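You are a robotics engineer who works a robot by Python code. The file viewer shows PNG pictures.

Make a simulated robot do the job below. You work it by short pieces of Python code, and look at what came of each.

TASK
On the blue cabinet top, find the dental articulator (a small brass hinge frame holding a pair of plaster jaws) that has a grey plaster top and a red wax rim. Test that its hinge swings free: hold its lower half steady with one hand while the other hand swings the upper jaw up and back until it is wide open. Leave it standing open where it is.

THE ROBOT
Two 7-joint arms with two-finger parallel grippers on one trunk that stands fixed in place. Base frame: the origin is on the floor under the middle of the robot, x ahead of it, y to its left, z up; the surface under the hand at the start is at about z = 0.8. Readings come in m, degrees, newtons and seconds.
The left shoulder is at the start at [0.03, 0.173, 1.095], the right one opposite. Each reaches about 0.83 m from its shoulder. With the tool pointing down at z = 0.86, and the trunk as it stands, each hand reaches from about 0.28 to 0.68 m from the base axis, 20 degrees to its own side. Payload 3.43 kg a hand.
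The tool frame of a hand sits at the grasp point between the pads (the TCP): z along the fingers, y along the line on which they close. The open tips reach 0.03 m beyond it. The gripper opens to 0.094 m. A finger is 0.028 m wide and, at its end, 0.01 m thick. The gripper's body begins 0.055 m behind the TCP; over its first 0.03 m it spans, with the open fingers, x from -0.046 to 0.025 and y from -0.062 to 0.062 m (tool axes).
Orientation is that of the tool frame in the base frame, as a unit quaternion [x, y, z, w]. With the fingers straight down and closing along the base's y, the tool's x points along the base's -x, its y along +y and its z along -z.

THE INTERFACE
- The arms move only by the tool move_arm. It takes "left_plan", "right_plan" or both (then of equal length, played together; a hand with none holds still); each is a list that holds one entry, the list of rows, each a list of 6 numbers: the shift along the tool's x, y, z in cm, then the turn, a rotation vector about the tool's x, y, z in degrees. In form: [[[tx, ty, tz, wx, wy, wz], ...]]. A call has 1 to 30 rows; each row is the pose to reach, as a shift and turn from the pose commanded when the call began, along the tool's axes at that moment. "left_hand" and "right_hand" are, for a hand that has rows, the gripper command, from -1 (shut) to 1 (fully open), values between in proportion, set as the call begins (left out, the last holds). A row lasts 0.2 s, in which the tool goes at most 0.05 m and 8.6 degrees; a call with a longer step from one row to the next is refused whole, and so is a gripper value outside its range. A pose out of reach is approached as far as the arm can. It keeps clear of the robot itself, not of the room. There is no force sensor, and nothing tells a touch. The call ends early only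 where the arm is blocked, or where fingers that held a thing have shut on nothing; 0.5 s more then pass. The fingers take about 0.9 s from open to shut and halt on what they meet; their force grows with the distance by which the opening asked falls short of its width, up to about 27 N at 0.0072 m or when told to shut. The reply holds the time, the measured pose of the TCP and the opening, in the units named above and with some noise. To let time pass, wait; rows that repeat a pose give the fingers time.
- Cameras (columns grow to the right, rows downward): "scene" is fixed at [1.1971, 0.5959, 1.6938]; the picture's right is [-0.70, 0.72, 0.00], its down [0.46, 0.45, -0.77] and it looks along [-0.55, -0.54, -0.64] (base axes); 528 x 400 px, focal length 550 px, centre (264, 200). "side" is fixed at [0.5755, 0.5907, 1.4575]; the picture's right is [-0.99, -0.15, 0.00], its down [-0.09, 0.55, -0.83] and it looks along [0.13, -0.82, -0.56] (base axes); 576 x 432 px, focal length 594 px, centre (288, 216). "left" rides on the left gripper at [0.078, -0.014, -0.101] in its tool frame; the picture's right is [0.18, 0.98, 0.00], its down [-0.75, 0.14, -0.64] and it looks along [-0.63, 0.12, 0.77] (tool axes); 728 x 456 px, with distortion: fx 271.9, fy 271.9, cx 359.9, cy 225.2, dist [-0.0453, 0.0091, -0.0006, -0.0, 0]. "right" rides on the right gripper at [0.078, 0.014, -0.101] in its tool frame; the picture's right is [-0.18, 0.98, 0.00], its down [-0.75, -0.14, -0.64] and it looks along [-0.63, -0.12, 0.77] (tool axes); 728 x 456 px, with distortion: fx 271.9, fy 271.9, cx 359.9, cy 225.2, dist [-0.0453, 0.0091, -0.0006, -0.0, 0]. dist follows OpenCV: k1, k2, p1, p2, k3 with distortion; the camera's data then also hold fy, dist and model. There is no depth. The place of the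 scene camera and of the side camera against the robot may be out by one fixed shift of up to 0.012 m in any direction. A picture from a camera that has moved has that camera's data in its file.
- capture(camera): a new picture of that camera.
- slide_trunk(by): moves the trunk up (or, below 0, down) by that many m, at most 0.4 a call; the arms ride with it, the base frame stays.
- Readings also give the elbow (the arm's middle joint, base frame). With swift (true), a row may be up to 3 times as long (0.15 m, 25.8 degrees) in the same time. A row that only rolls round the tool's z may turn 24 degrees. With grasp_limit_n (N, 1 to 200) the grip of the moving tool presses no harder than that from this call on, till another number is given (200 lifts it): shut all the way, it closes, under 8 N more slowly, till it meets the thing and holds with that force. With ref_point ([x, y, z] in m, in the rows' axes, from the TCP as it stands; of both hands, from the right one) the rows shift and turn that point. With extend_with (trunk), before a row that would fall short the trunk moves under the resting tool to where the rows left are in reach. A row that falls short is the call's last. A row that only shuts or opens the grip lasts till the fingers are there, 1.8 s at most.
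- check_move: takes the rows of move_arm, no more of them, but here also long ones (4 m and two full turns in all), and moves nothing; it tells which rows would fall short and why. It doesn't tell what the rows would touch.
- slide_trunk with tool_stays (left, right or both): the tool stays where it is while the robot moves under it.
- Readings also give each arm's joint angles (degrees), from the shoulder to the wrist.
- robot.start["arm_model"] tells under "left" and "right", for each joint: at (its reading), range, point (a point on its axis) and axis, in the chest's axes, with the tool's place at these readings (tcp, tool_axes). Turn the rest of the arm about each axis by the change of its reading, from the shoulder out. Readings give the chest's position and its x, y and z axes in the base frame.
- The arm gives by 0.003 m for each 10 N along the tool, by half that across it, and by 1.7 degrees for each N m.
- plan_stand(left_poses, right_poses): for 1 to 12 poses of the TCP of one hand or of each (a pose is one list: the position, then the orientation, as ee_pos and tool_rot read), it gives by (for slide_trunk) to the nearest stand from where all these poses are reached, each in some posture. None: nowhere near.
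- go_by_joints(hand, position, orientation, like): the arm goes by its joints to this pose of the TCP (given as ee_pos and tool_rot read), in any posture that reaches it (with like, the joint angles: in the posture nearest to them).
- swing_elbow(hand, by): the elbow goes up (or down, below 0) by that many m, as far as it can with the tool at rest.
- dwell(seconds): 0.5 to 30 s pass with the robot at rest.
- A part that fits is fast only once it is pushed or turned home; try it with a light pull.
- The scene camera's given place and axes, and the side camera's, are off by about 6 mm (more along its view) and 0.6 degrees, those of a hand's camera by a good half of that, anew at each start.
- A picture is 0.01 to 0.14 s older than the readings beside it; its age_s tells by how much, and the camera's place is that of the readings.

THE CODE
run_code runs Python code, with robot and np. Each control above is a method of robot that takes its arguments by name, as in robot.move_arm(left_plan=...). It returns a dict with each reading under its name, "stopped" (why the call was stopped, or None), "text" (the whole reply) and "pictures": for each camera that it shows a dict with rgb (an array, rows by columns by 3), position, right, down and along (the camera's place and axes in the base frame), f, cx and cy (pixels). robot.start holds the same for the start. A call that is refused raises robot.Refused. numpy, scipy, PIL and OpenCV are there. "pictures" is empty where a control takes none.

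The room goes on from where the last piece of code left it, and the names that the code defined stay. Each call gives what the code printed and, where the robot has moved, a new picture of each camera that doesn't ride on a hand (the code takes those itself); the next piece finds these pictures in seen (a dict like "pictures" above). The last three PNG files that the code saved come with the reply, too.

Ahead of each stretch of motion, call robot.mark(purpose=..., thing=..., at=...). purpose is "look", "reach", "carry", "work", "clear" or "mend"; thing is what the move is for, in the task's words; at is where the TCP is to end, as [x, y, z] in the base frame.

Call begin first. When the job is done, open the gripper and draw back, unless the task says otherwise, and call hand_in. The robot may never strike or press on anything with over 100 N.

Request:
begin()

```text
The code runs in /workdir/runs/start0.
t: 0.0
left_ee_pos: [0.5057, 0.2271, 1.1252]
left_tool_rot: [-0.001, 1.0, 0.0, 0.0]
left_opening: 0.094
left_joint angles: [-4.7, 27.1, -1.6, 75.9, -19.7, 78.9, 7.5]
left_elbow: [0.2106, 0.2545, 1.351]
right_ee_pos: [0.4658, -0.1948, 1.0896]
right_tool_rot: [0.0, 1.0, 0.001, 0.001]
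right_opening: 0.094
right_joint angles: [-5.4, 22.1, 1.2, 92.3, -21.8, 69.4, 14.9]
right_elbow: [0.1825, -0.2583, 1.3701]
trunk travel left (down, up): [-0.212, 0.198]
chest position: [0.0, -0.0006, 1.0948]
chest axes: [[1.0, 0.0004, 0.0], [-0.0004, 1.0, 0.0], [0.0, 0.0, 1.0]]
at 0 s; pictures: scene, side
```

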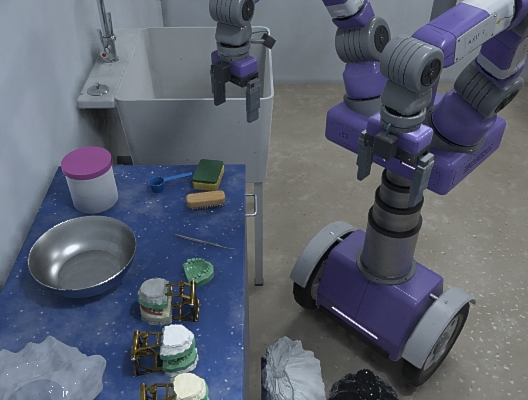

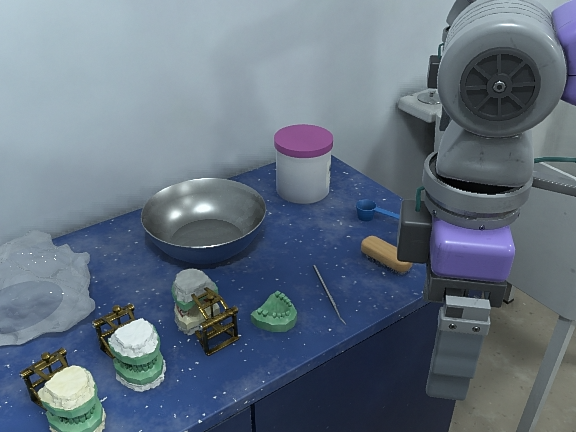

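```python
from PIL import Image
import cv2, json
print(robot.start.keys())
print(json.dumps(robot.start['arm_model'],default=lambda o: o.tolist()))
P={}
for c in ['scene','side','left','right']:
    r=robot.capture(camera=c)
    P[c]=r['pictures'][c]
    print(c,{k:v for k,v in P[c].items() if k!='rgb'})
def crop(p,box,s,name):
    im=Image.fromarray(p['rgb']).crop(box)
    im=im.resize((im.width*s,im.height*s),Image.BICUBIC); im.save(name)
Image.fromarray(np.vstack([P['left']['rgb'],P['right']['rgb']])).save('hands.png')
crop(P['scene'],(115,255,225,345),9,'sc.png')
crop(P['side'],(155,255,265,365),9,'sd.png')
```

```text
dict_keys(['stopped', 'text', 't', 'left_ee_pos', 'left_tool_rot', 'left_opening', 'left_joint angles', 'left_elbow', 'right_ee_pos', 'right_tool_rot', 'right_opening', 'right_joint angles', 'right_elbow', 'trunk travel left (down, up)', 'chest position', 'chest axes', 'pictures', 'arm_model'])
{"left": {"at": [-4.71, 27.11, -1.6, 75.88, -19.68, 78.88, 7.45], "range": [[-129.0, 129.0], [-84.0, 118.0], [-147.0, 147.0], [2.0, 147.0], [-164.0, 164.0], [-115.0, 115.0], [-172.0, 172.0]], "point": [[0.03, 0.1192, -0.1485], [0.03, 0.1734, 0.0], [0.0739, 0.1996, 0.0821], [0.208, 0.2535, 0.2591], [0.3086, 0.2524, 0.2735], [0.5055, 0.2268, 0.2345], [0.5055, 0.2268, 0.1645]], "axis": [[0.0, 0.3429, 0.9394], [0.0821, 0.9362, -0.3417], [-0.4541, -0.2701, -0.849], [0.0573, 0.9421, -0.3304], [-0.9731, 0.1267, 0.1927], [0.1292, 0.9916, 0.0001], [-0.0002, -0.0001, 1.0]], "slides": [false, false, false, false, false, false, false], "tcp": [0.5055, 0.2268, 0.0295], "tool_axes": [[-1.0, -0.0005, -0.0002], [-0.0005, 1.0, 0.0001], [0.0002, 0.0001, -1.0]]}, "right": {"at": [-5.41, 22.06, 1.16, 92.31, -21.81, 69.44, 14.89], "range": [[-129.0, 129.0], [-84.0, 118.0], [-147.0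, 147.0], [2.0, 147.0], [-164.0, 164.0], [-115.0, 115.0], [-172.0, 172.0]], "point": [[0.03, -0.1192, -0.1485], [0.03, -0.1734, 0.0], [0.0662, -0.201, 0.0854], [0.1832, -0.257, 0.2734], [0.2839, -0.2439, 0.2708], [0.467, -0.1951, 0.1997], [0.467, -0.1951, 0.1297]], "axis": [[0.0, 0.3429, -0.9394], [-0.0942, 0.9352, 0.3414], [0.3738, -0.2846, 0.8828], [-0.1128, 0.9307, 0.3478], [0.9048, 0.2409, -0.3512], [-0.2573, 0.9663, 0.0], [0.0, 0.0, -1.0]], "slides": [false, false, false, false, false, false, false], "tcp": [0.467, -0.1951, -0.0053], "tool_axes": [[-1.0, -0.0004, 0.0], [-0.0004, 1.0, 0.0], [0.0, 0.0, -1.0]]}}
scene {'position': array([1.1971, 0.5959, 1.6938]), 'right': array([-0.6986,  0.7155,  0.    ]), 'down': array([ 0.4592,  0.4483, -0.7669]), 'along': array([-0.5487, -0.5357, -0.6418]), 'f': 549.5, 'cx': 264.0, 'cy': 200.0, 'age_s': 0.099}
side {'position': array([0.5755, 0.5907, 1.4575]), 'right': array([-0.9882, -0.1529,  0.    ]), 'down': array([-0.0854,  0.5519, -0.8295]), 'along': array([ 0.1268, -0.8198, -0.5584]), 'f': 593.5, 'cx': 288.0, 'cy': 216.0, 'age_s': 0.088}
left {'position': array([0.4266, 0.2131, 1.2268]), 'right': array([-1.858e-01,  9.825e-01, -8.000e-04]), 'down': array([0.7529, 0.1429, 0.6425]), 'along': array([ 0.6314,  0.1188, -0.7664]), 'f': 271.9, 'cx': 359.9, 'cy': 225.2, 'fy': 271.9, 'dist': array([-0.0453,  0.0091, -0.0006, -0.    ,  0.    ]), 'model': 'radial', 'age_s': 0.047}
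right {'position': array([ 0.3897, -0.1804,  1.1896]), 'right': array([0.1814, 0.9834, 0.002 ]), 'down': array([ 0.7548, -0.1405,  0.6407]), 'along': array([ 0.6304, -0.1147, -0.7678]), 'f': 271.9, 'cx': 359.9, 'cy': 225.2, 'fy': 271.9, 'dist': array([-0.0453,  0.0091, -0.0006, -0.    ,  0.    ]), 'model': 'radial', 'age_s': 0.055}
at 0 s; pictures: hands.png, sc.png, sd.png
```

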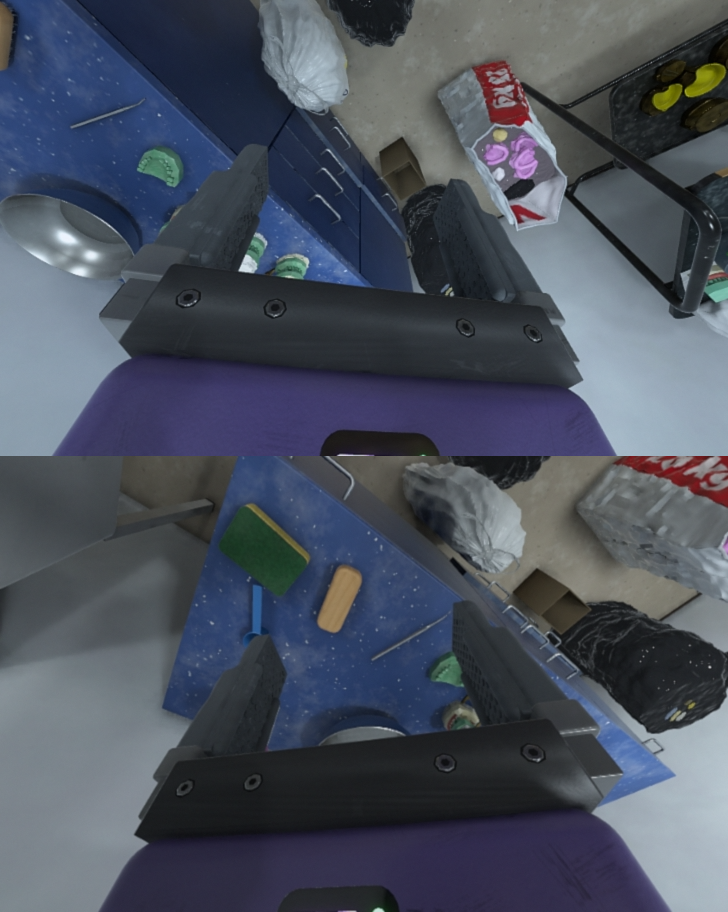

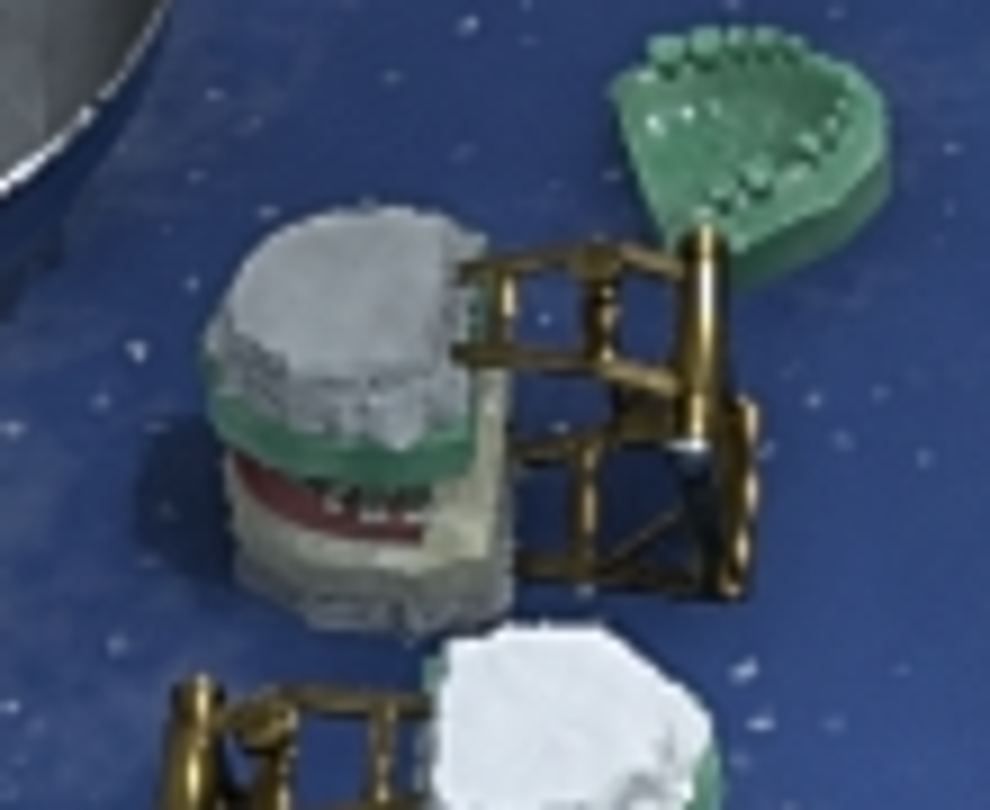

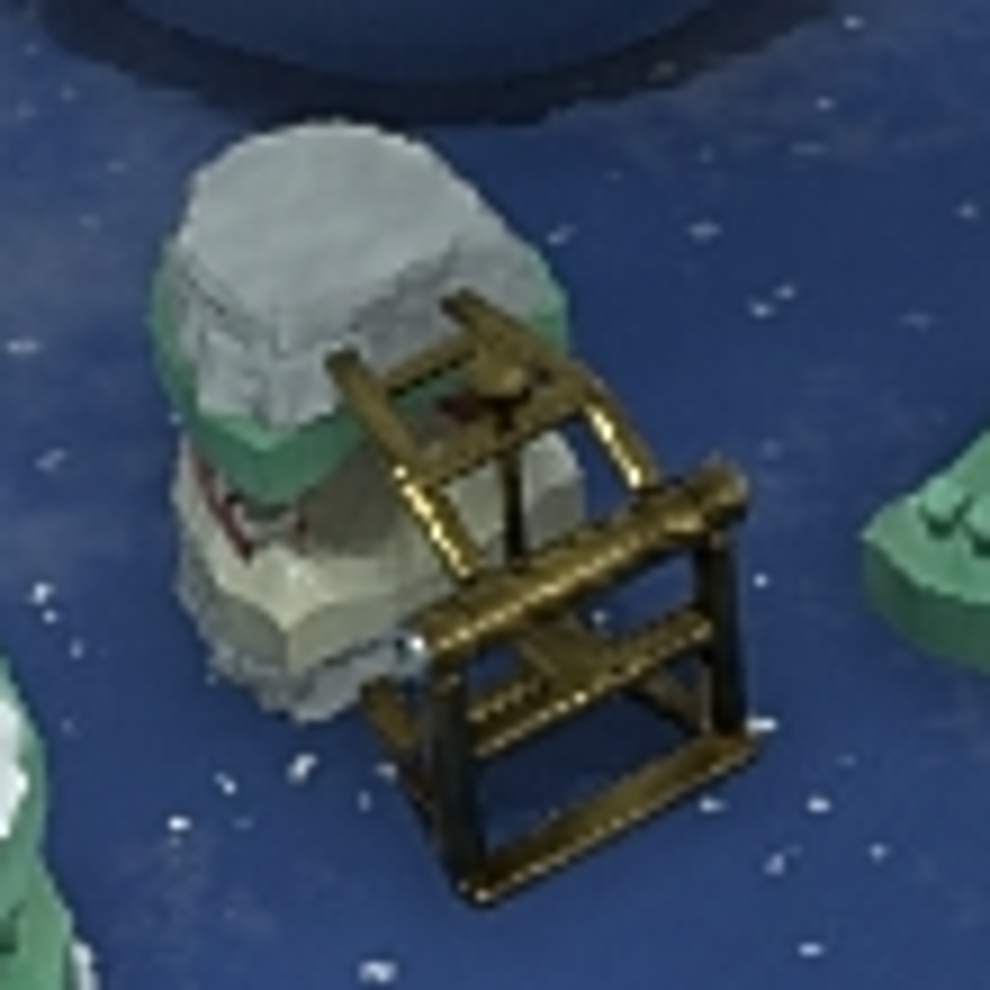

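```python
from scipy.spatial.transform import Rotation as R
from PIL import ImageDraw
np.set_printoptions(precision=4,suppress=True,linewidth=160)
def avg(c,n=8):
    ps=[robot.capture(camera=c)['pictures'][c] for i in range(n)]
    p=dict(ps[-1]); p['rgb']=np.mean([q['rgb'].astype(float) for q in ps],0).round().astype(np.uint8)
    for k in ['position','right','down','along']: p[k]=np.mean([q[k] for q in ps],0)
    return p
def ray(p,uv):
    u,v=uv
    if 'dist' in p:
        K=np.array([[p['f'],0,p['cx']],[0,p['fy'],p['cy']],[0,0,1]])
        x,y=cv2.undistortPoints(np.array([[[u,v]]],float),K,np.array(p['dist']))[0,0]
    else: x,y=(u-p['cx'])/p['f'],(v-p['cy'])/p['f']
    d=np.array(p['right'])*x+np.array(p['down'])*y+np.array(p['along'])
    return np.array(p['position']),d/np.linalg.norm(d)
def proj(p,X):
    X=np.atleast_2d(X)-p['position']
    M=np.array([p['right'],p['down'],p['along']]); c=X@M.T
    x=c[:,0]/c[:,2]; y=c[:,1]/c[:,2]
    if 'dist' in p:
        k1,k2,p1,p2,k3=p['dist']; r2=x*x+y*y; f=1+k1*r2+k2*r2**2+k3*r2**3
        x,y=x*f+2*p1*x*y+p2*(r2+2*x*x), y*f+p1*(r2+2*y*y)+2*p2*x*y
    return np.stack([x*p['f']+p['cx'],y*p['f']+p['cy']],1)
def tri(obs):
    A=np.zeros((3,3));b=np.zeros(3)
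    rs=[ray(p,uv) for p,uv in obs]
    for o,d in rs:
        M=np.eye(3)-np.outer(d,d);A+=M;b+=M@o
    X=np.linalg.solve(A,b)
    return X,[round(float(np.linalg.norm(np.cross(X-o,d))),4) for o,d in rs]
def onz(p,uv,z):
    o,d=ray(p,uv); return o+d*(z-o[2])/d[2]
sc=lambda x,y:(115+x/9-.5,255+y/9-.5)
sd=lambda x,y:(155+x/9-.5,255+y/9-.5)
pts={'hingeL':((692,447),(410,648)),'hingeR':((703,228),(738,487)),'footL':((738,592),(478,895)),'footR':((748,400),(752,745)),
'armL':((458,352),(338,362)),'armR':((462,270),(455,300)),'screw':((598,262),(503,372)),'greenCorner':((470,470),(270,500)),'lowcorner':((505,560),(290,630))}
for k,(a,b) in pts.items():
    print(k,*tri([(P['scene'],sc(*a)),(P['side'],sd(*b))]))
A={c:avg(c) for c in ['scene','side','left','right']}
crop(A['scene'],(0,130,300,400),4,'sc.png')
crop(A['side'],(0,110,440,432),3,'sd.png')
crop(A['right'],(380,170,520,310),7,'r.png')
print(robot.capture(camera='side')['text'])
```

```text
hingeL [0.7964 0.0023 0.846 ] [0.0054, 0.0054]
hingeR [ 0.7533 -0.0448  0.8447] [0.0045, 0.0045]
footL [0.7897 0.0026 0.7903] [0.006, 0.006]
footR [ 0.7522 -0.0374  0.7911] [0.0056, 0.0056]
armL [ 0.8213 -0.0456  0.8603] [0.0061, 0.0061]
armR [ 0.8062 -0.0635  0.8606] [0.006, 0.006]
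screw [ 0.7893 -0.0348  0.8722] [0.0059, 0.0059]
greenCorner [ 0.8312 -0.0327  0.8398] [0.0061, 0.0061]
lowcorner [ 0.8295 -0.028   0.8132] [0.0074, 0.0074]
taken
at 0 s; pictures: sc.png, sd.png, r.png
```

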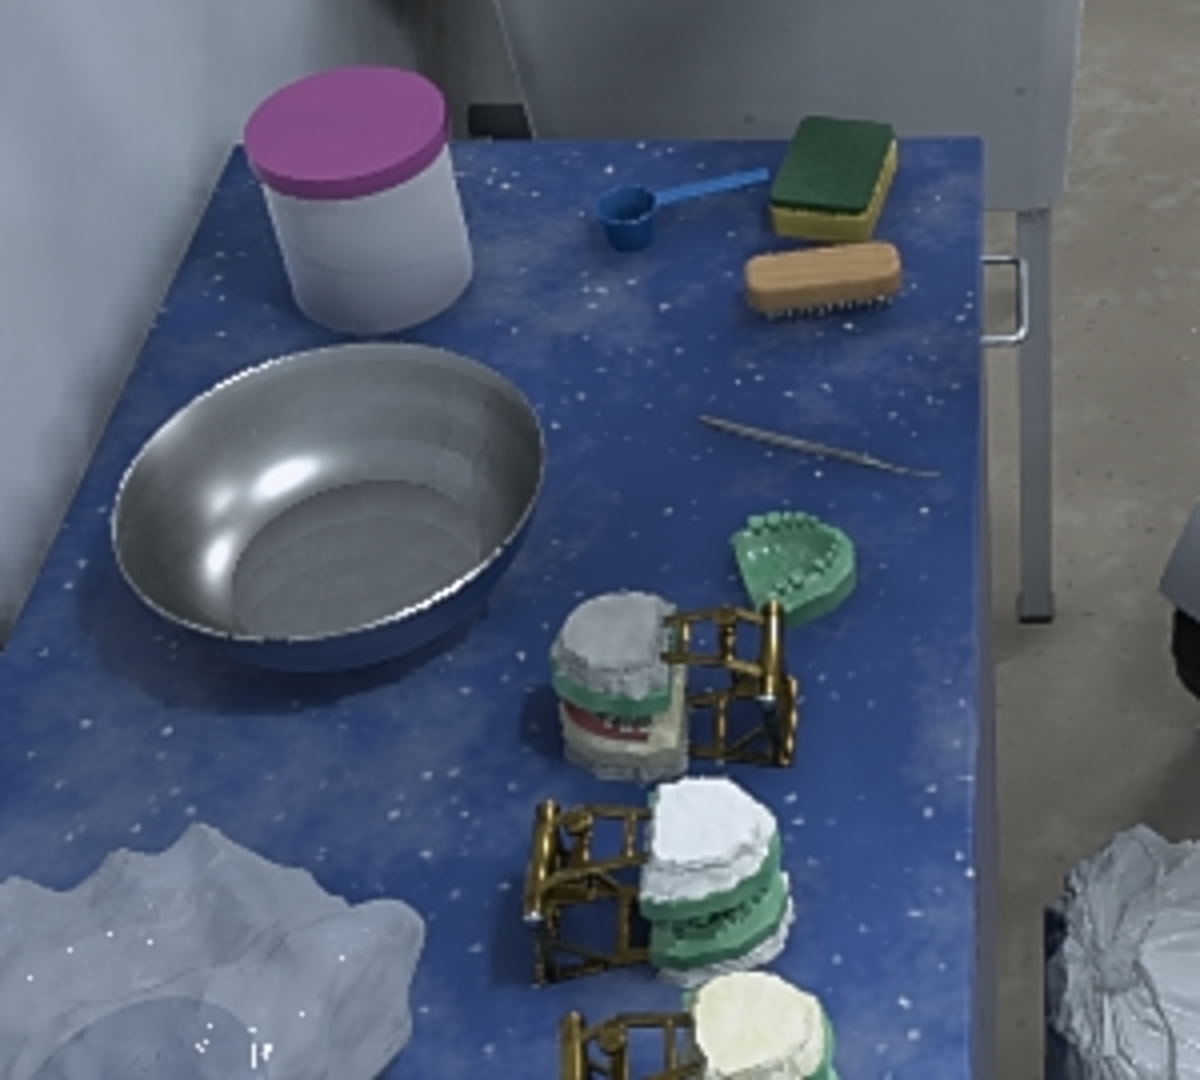

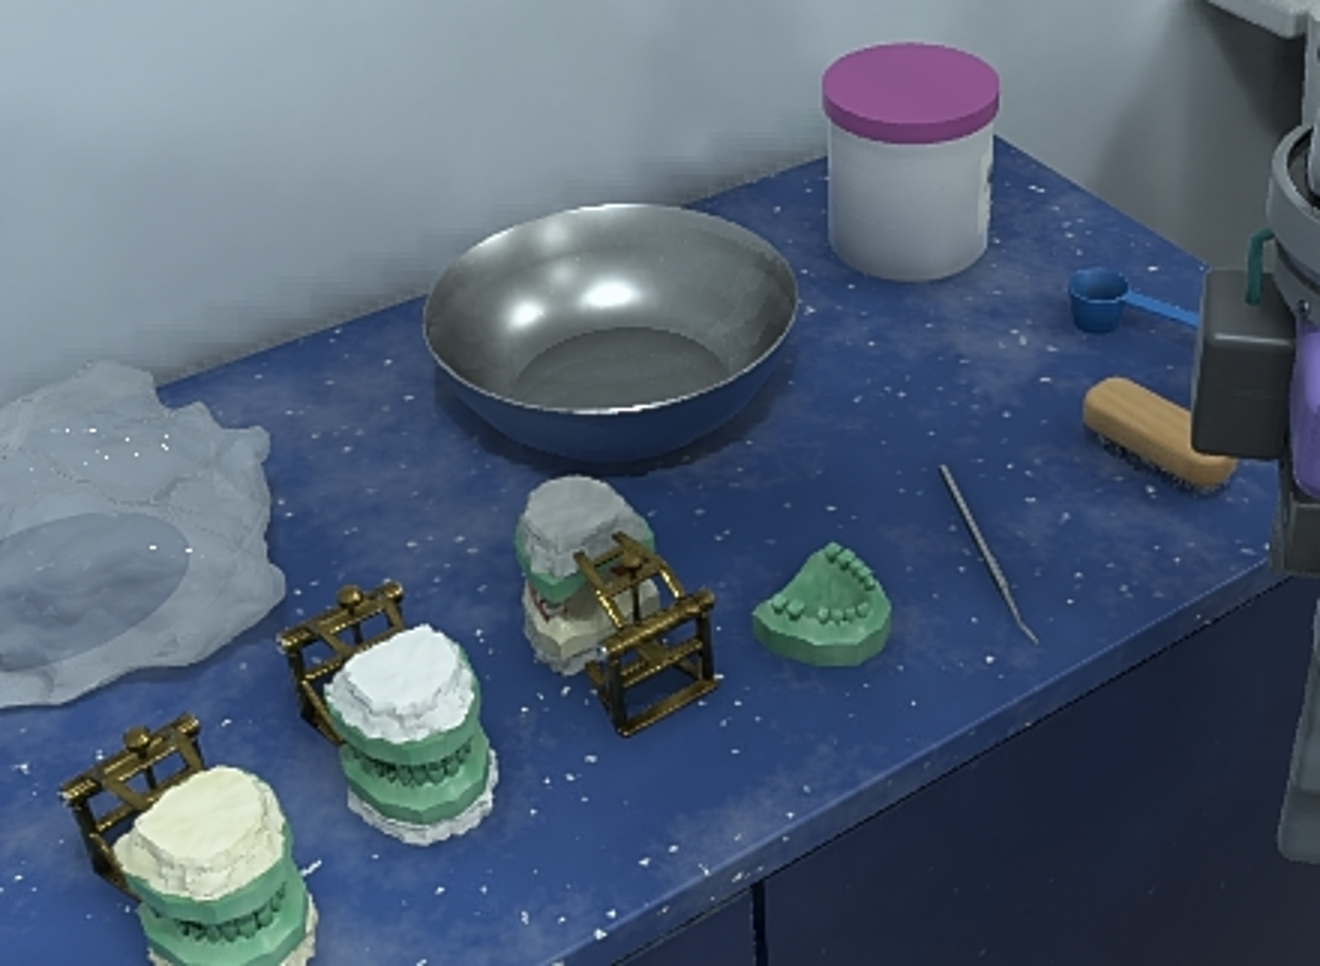

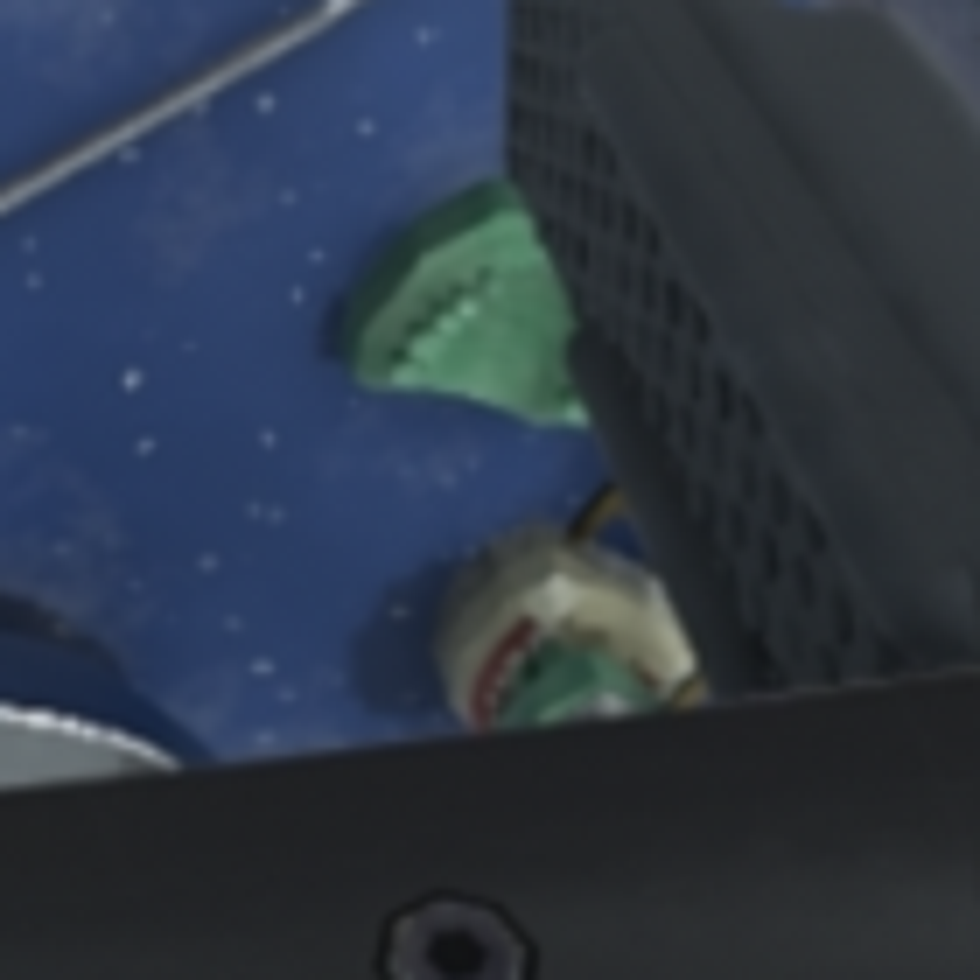

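```python
def ortho(p,z,x0=0.3,x1=1.1,y0=-0.55,y1=0.25,res=0.001):
    xs=np.arange(x1,x0,-res); ys=np.arange(y1,y0,-res)
    Y,X=np.meshgrid(ys,xs)
    uv=proj(p,np.stack([X.ravel(),Y.ravel(),np.full(X.size,z)],1)).astype(np.float32).reshape(*X.shape,2)
    return cv2.remap(p['rgb'],uv[...,0],uv[...,1],cv2.INTER_CUBIC)
O={c:ortho(A[c],0.795) for c in A}
Image.fromarray(np.vstack([np.hstack([O['scene'],O['side']]),np.hstack([O['left'],O['right']])])).save('o.png')
```

```text
at 0 s; pictures: o.png
```

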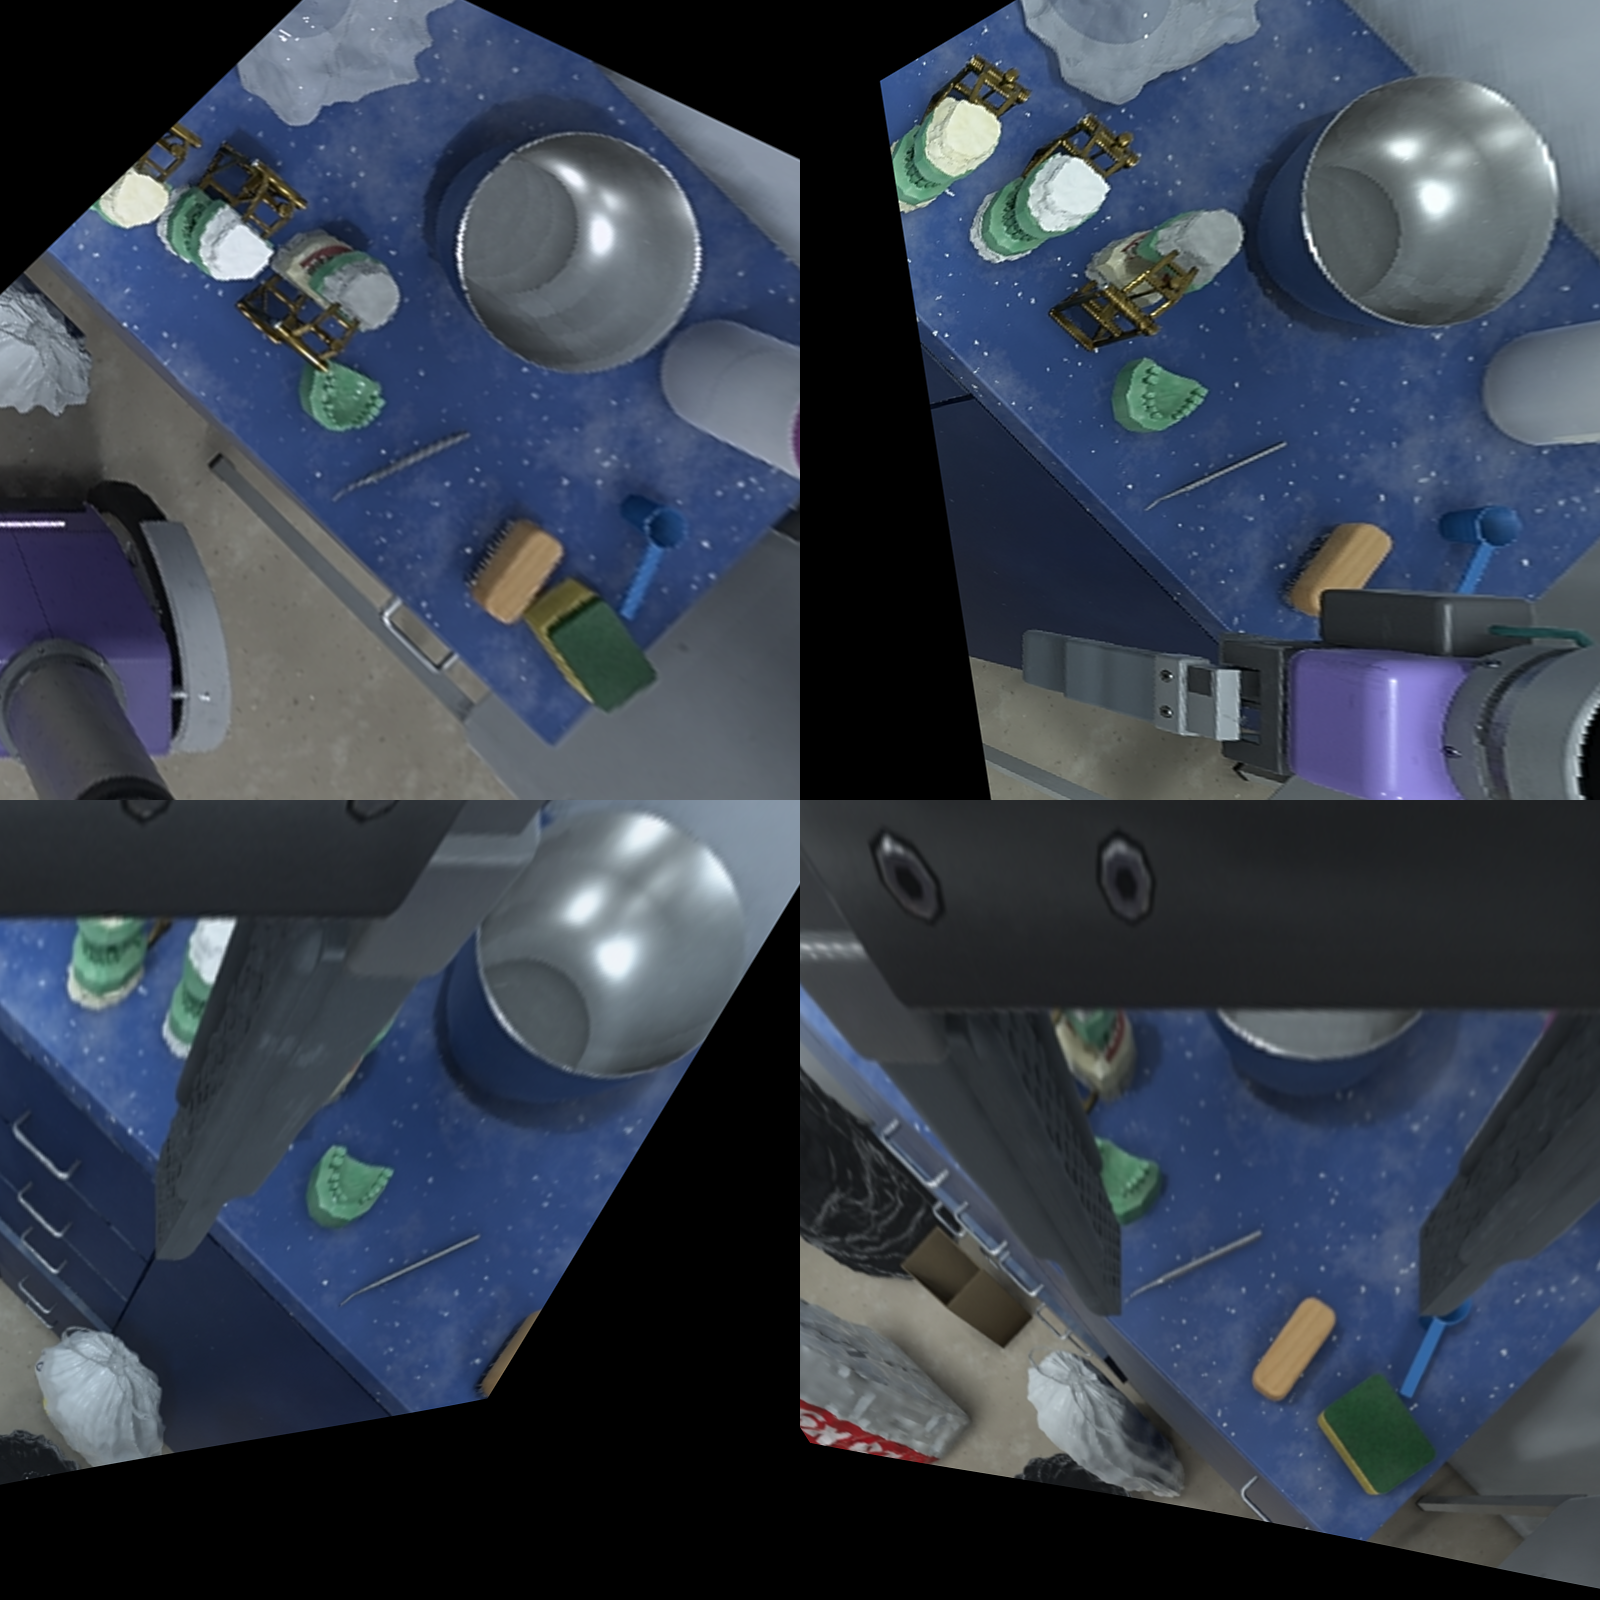

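```python
from scipy.optimize import least_squares
Z0=0.80
O={c:ortho(A[c],Z0) for c in A}
def hp(im):
    g=im.astype(np.float32)[...,:2].mean(2)
    return cv2.GaussianBlur(g,(0,0),1.5)-cv2.GaussianBlur(g,(0,0),6)
def bluemask(im):
    f=cv2.medianBlur(im,11).astype(float)
    return ((f[...,2]>f[...,0]*1.45)&(f[...,2]>85)&(f[...,2]>f[...,1]*1.25)&(f[...,0]>25)).astype(np.uint8)
H={c:hp(O[c]) for c in O}; Mk={c:bluemask(O[c]) for c in O}
def o2w(r,c,z=Z0): return np.array([1.1-r*.001,0.25-c*.001,z])
tracks=[]
w=20;s=28
for r in range(60,740,20):
  for c in range(60,740,20):
    if Mk['scene'][r-w:r+w+1,c-w:c+w+1].mean()<0.99: continue
    T=H['scene'][r-w:r+w+1,c-w:c+w+1]
    tr={'scene':(r,c)}
    for k in ['side','left','right']:
        res=cv2.matchTemplate(H[k][r-w-s:r+w+s+1,c-w-s:c+w+s+1],T,cv2.TM_CCOEFF_NORMED)
        i,j=np.unravel_index(res.argmax(),res.shape)
        if res.max()>0.72 and 0<i<2*s and 0<j<2*s:
            rr,cc=r+i-s,c+j-s
            if Mk[k][rr-w:rr+w+1,cc-w:cc+w+1].mean()<0.99: continue
            di=.5*(res[i-1,j]-res[i+1,j])/(res[i-1,j]-2*res[i,j]+res[i+1,j]);dj=.5*(res[i,j-1]-res[i,j+1])/(res[i,j-1]-2*res[i,j]+res[i,j+1])
            tr[k]=(rr+di,cc+dj)
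    if len(tr)>1: tracks.append(tr)
for k in ['side','left','right']:
    d=np.array([np.subtract(t[k],t['scene']) for t in tracks if k in t]); print(k,len(d),np.median(d,0),d.std(0))
obs=[{k:proj(A[k],o2w(*v))[0] for k,v in t.items()} for t in tracks]
cams=['scene','side','left','right']
def adj(p,d):
    q=dict(p); r=R.from_rotvec(d[3:]); q['position']=p['position']+d[:3]
    for k in ['right','down','along']: q[k]=r.apply(p[k])
    return q
def resid(x):
    C={c:adj(A[c],x[6*i:6*i+6]) for i,c in enumerate(cams)}; z=x[24]
    out=[]
    for o in obs:
        Xs=np.array([onz(C[k],uv,z) for k,uv in o.items()]); out+=list(((Xs-Xs.mean(0))[:,:2]/0.0007).ravel())
    for i,c in enumerate(cams):
        sp,sr=(0.007,0.4) if i<2 else (0.002,0.22)
        out+=list(x[6*i:6*i+3]/sp)+list(x[6*i+3:6*i+6]/np.radians(sr))
    return np.array(out)
x0=np.zeros(25);x0[24]=.8
sol=least_squares(resid,x0,loss='soft_l1',f_scale=1.5,x_scale=0.001)
print(sol.x[:24].reshape(4,6),sol.x[24],np.median(abs(sol.fun)))
C={c:adj(A[c],sol.x[6*i:6*i+6]) for i,c in enumerate(cams)}
for k,(a,b) in pts.items():
    print(k,*tri([(C['scene'],sc(*a)),(C['side'],sd(*b))]))
def over(p,box,s,Xs,name,lines=[]):
    im=Image.fromarray(p['rgb']).crop(box); im=im.resize((im.width*s,im.height*s),Image.BICUBIC); d=ImageDraw.Draw(im)
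    f=lambda X:(proj(p,X)+.5-np.array(box[:2]))*s
    if len(Xs):
        for u,v in f(np.array(Xs)): d.ellipse((u-3,v-3,u+3,v+3),outline='red')
    for L in lines: d.line([tuple(q) for q in f(np.array(L))],fill='yellow')
    if name: im.save(name)
    return im
def tips(pos,q,op=0.094):
    r=R.from_quat(q); return [np.array(pos)+r.apply([x,sy*(op/2+t),0.03]) for x in(-.014,.014) for sy in(-1,1) for t in (0,.01)]
S=robot.start
tp=tips(S['left_ee_pos'],S['left_tool_rot'])+tips(S['right_ee_pos'],S['right_tool_rot'])
over(C['scene'],(190,40,460,220),5,tp,'a.png'); over(C['side'],(400,280,540,420),6,tp,'b.png')
```

```text
side 134 [16.5548 14.5668] [3.3327 3.3466]
left 59 [14.0679  8.5348] [2.0855 2.135 ]
right 71 [12.5361  0.6333] [4.3778 1.7657]
[[-0.0124 -0.0113 -0.0031 -0.0004  0.0025 -0.0067]
 [-0.0028 -0.0084 -0.0017  0.0063  0.0008  0.0083]
 [ 0.0004  0.0005 -0.0009  0.0006 -0.0038  0.001 ]
 [ 0.0005  0.0007  0.0013 -0.0026  0.0003 -0.0018]] 0.806468601013666 0.17518560200229555
hingeL [0.7898 0.0129 0.8624] [0.0005, 0.0005]
hingeR [ 0.7481 -0.0322  0.8619] [0.0014, 0.0014]
footL [0.7832 0.0135 0.8085] [0.0, 0.0]
footR [ 0.7469 -0.0248  0.81  ] [0.0004, 0.0004]
armL [ 0.8142 -0.0335  0.8764] [0.0002, 0.0002]
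armR [ 0.7995 -0.0507  0.877 ] [0.0003, 0.0003]
screw [ 0.783  -0.023   0.8881] [0.0001, 0.0001]
greenCorner [ 0.8237 -0.021   0.8564] [0.0001, 0.0001]
lowcorner [ 0.822  -0.0164  0.8305] [0.0011, 0.0011]
at 0 s; pictures: a.png, b.png
```

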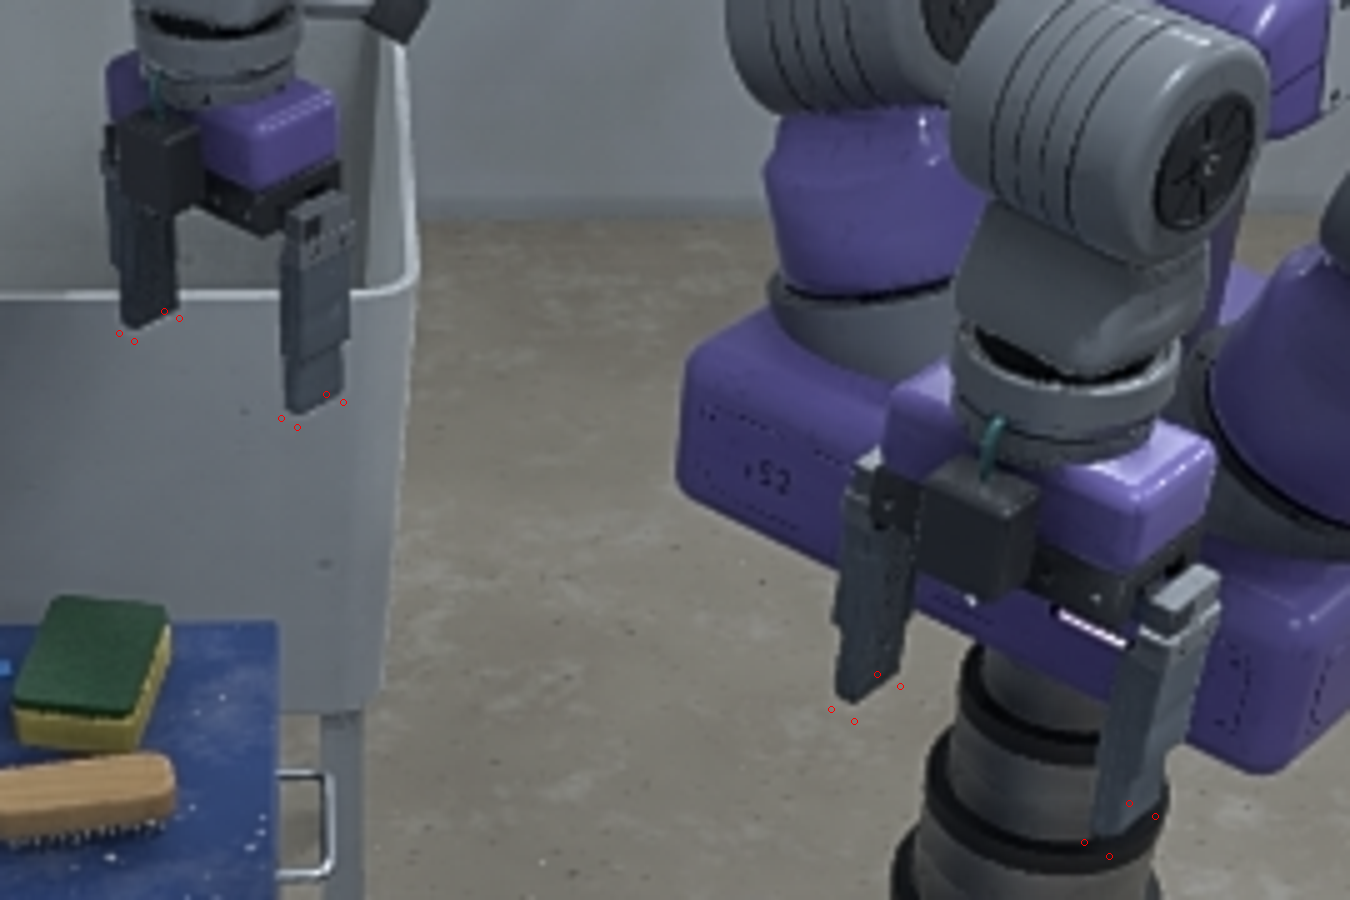

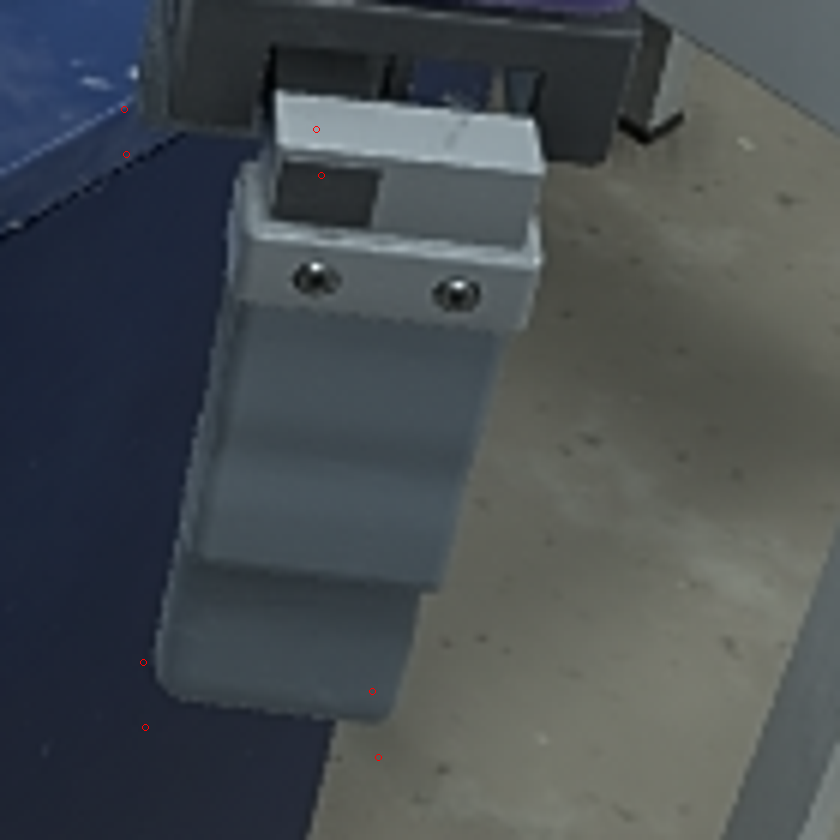

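```python
ZT=sol.x[24]
Hc=np.array([0.7700,-0.0085,0.862]); az=np.radians(47.0)
def frame(az): return np.array([[np.sin(az),-np.cos(az),0],[np.cos(az),np.sin(az),0],[0,0,1]]).T
F=frame(az)
W=lambda p:Hc+np.array(p)@F.T
Lc=lambda X:(np.array(X)-Hc)@F
s4=lambda x,y:(x/4-.5,130+y/4-.5)
d3=lambda x,y:(x/3-.5,110+y/3-.5)
print('edge',[Lc(onz(C['scene'],s4(*q),ZT)) for q in [(979,200),(976,600),(973,1000)]],[Lc(onz(C['side'],d3(*q),ZT)) for q in [(1260,560),(900,762),(600,935)]])
print('bowl')
for z in [0.865,0.875,0.885]:
  for cam,f,qs in [('scene',s4,[(113,520),(370,343),(545,455),(280,640),(200,398),(470,580)]),('side',d3,[(424,320),(620,204),(798,298),(600,412),(490,232),(730,380)])]:
    X=np.array([Lc(onz(C[cam],f(*q),z))[:2] for q in qs]); s_=np.linalg.lstsq(np.c_[2*X,np.ones(len(X))],(X**2).sum(1),rcond=None)[0]
    print(z,cam,s_[:2],np.sqrt(s_[2]+s_[:2]@s_[:2]))
for n,a,b in [('gc1',(731,538),(832,543)),('gc2',(783,614),(753,613)),('brush',(825,262),(1160,420))]:
    X,e=tri([(C['scene'],s4(*a)),(C['side'],d3(*b))]); print(n,X,Lc(X),e)
def orthoL(p,z,u0=-.13,u1=.17,v0=-.17,v1=.13,res=.0004):
    us=np.arange(u1,u0,-res); vs=np.arange(v1,v0,-res); V,U=np.meshgrid(vs,us)
    uv=proj(p,W(np.stack([U.ravel(),V.ravel(),np.full(U.size,z-Hc[2])],1))).astype(np.float32).reshape(*U.shape,2)
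    im=Image.fromarray(cv2.remap(p['rgb'],uv[...,0],uv[...,1],cv2.INTER_CUBIC)); d=ImageDraw.Draw(im,'RGBA')
    for u in np.arange(-.2,.2,.02):
        d.line([(0,(u1-u)/res),(im.width,(u1-u)/res)],fill=(255,255,0,60)); d.text((2,(u1-u)/res),'%.2f'%u)
        d.line([((v1-u)/res,0),((v1-u)/res,im.height)],fill=(255,255,0,60)); d.text(((v1-u)/res,2),'%.2f'%u)
    return np.array(im)
Image.fromarray(np.vstack([np.hstack([orthoL(C[c],z) for c in ['scene','side']]) for z in (0.825,0.86)])).save('o.png')
crop(A['scene'],(200,0,300,130),8,'a.png')
crop(A['side'],(380,0,576,432),3,'b.png')
```

```text
edge [array([-0.112 , -0.4297, -0.0555]), array([-0.1013, -0.0796, -0.0555]), array([-0.0939,  0.1607, -0.0555])] [array([-0.1073, -0.3121, -0.0555]), array([-0.0991, -0.0697, -0.0555]), array([-0.0958,  0.0925, -0.0555])]
bowl
0.865 scene [ 0.236  -0.1284] 0.11058784499306111
0.865 side [ 0.2486 -0.1257] 0.1121122023885069
0.875 scene [ 0.2319 -0.1182] 0.10924857985973997
0.875 side [ 0.2351 -0.1186] 0.1102144562582927
0.885 scene [ 0.2279 -0.1079] 0.10790931472641946
0.885 side [ 0.2217 -0.1114] 0.10831671012807866
gc1 [ 0.7073 -0.1227  0.8175] [ 0.032  -0.1262 -0.0445] [0.0035, 0.0035]
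gc2 [ 0.7331 -0.0469  0.8348] [-0.0008 -0.0532 -0.0272] [0.0027, 0.0027]
brush [ 0.5368 -0.2342  0.8424] [-0.0166 -0.3241 -0.0196] [0.0013, 0.0013]
at 0 s; pictures: o.png, a.png, b.png
```

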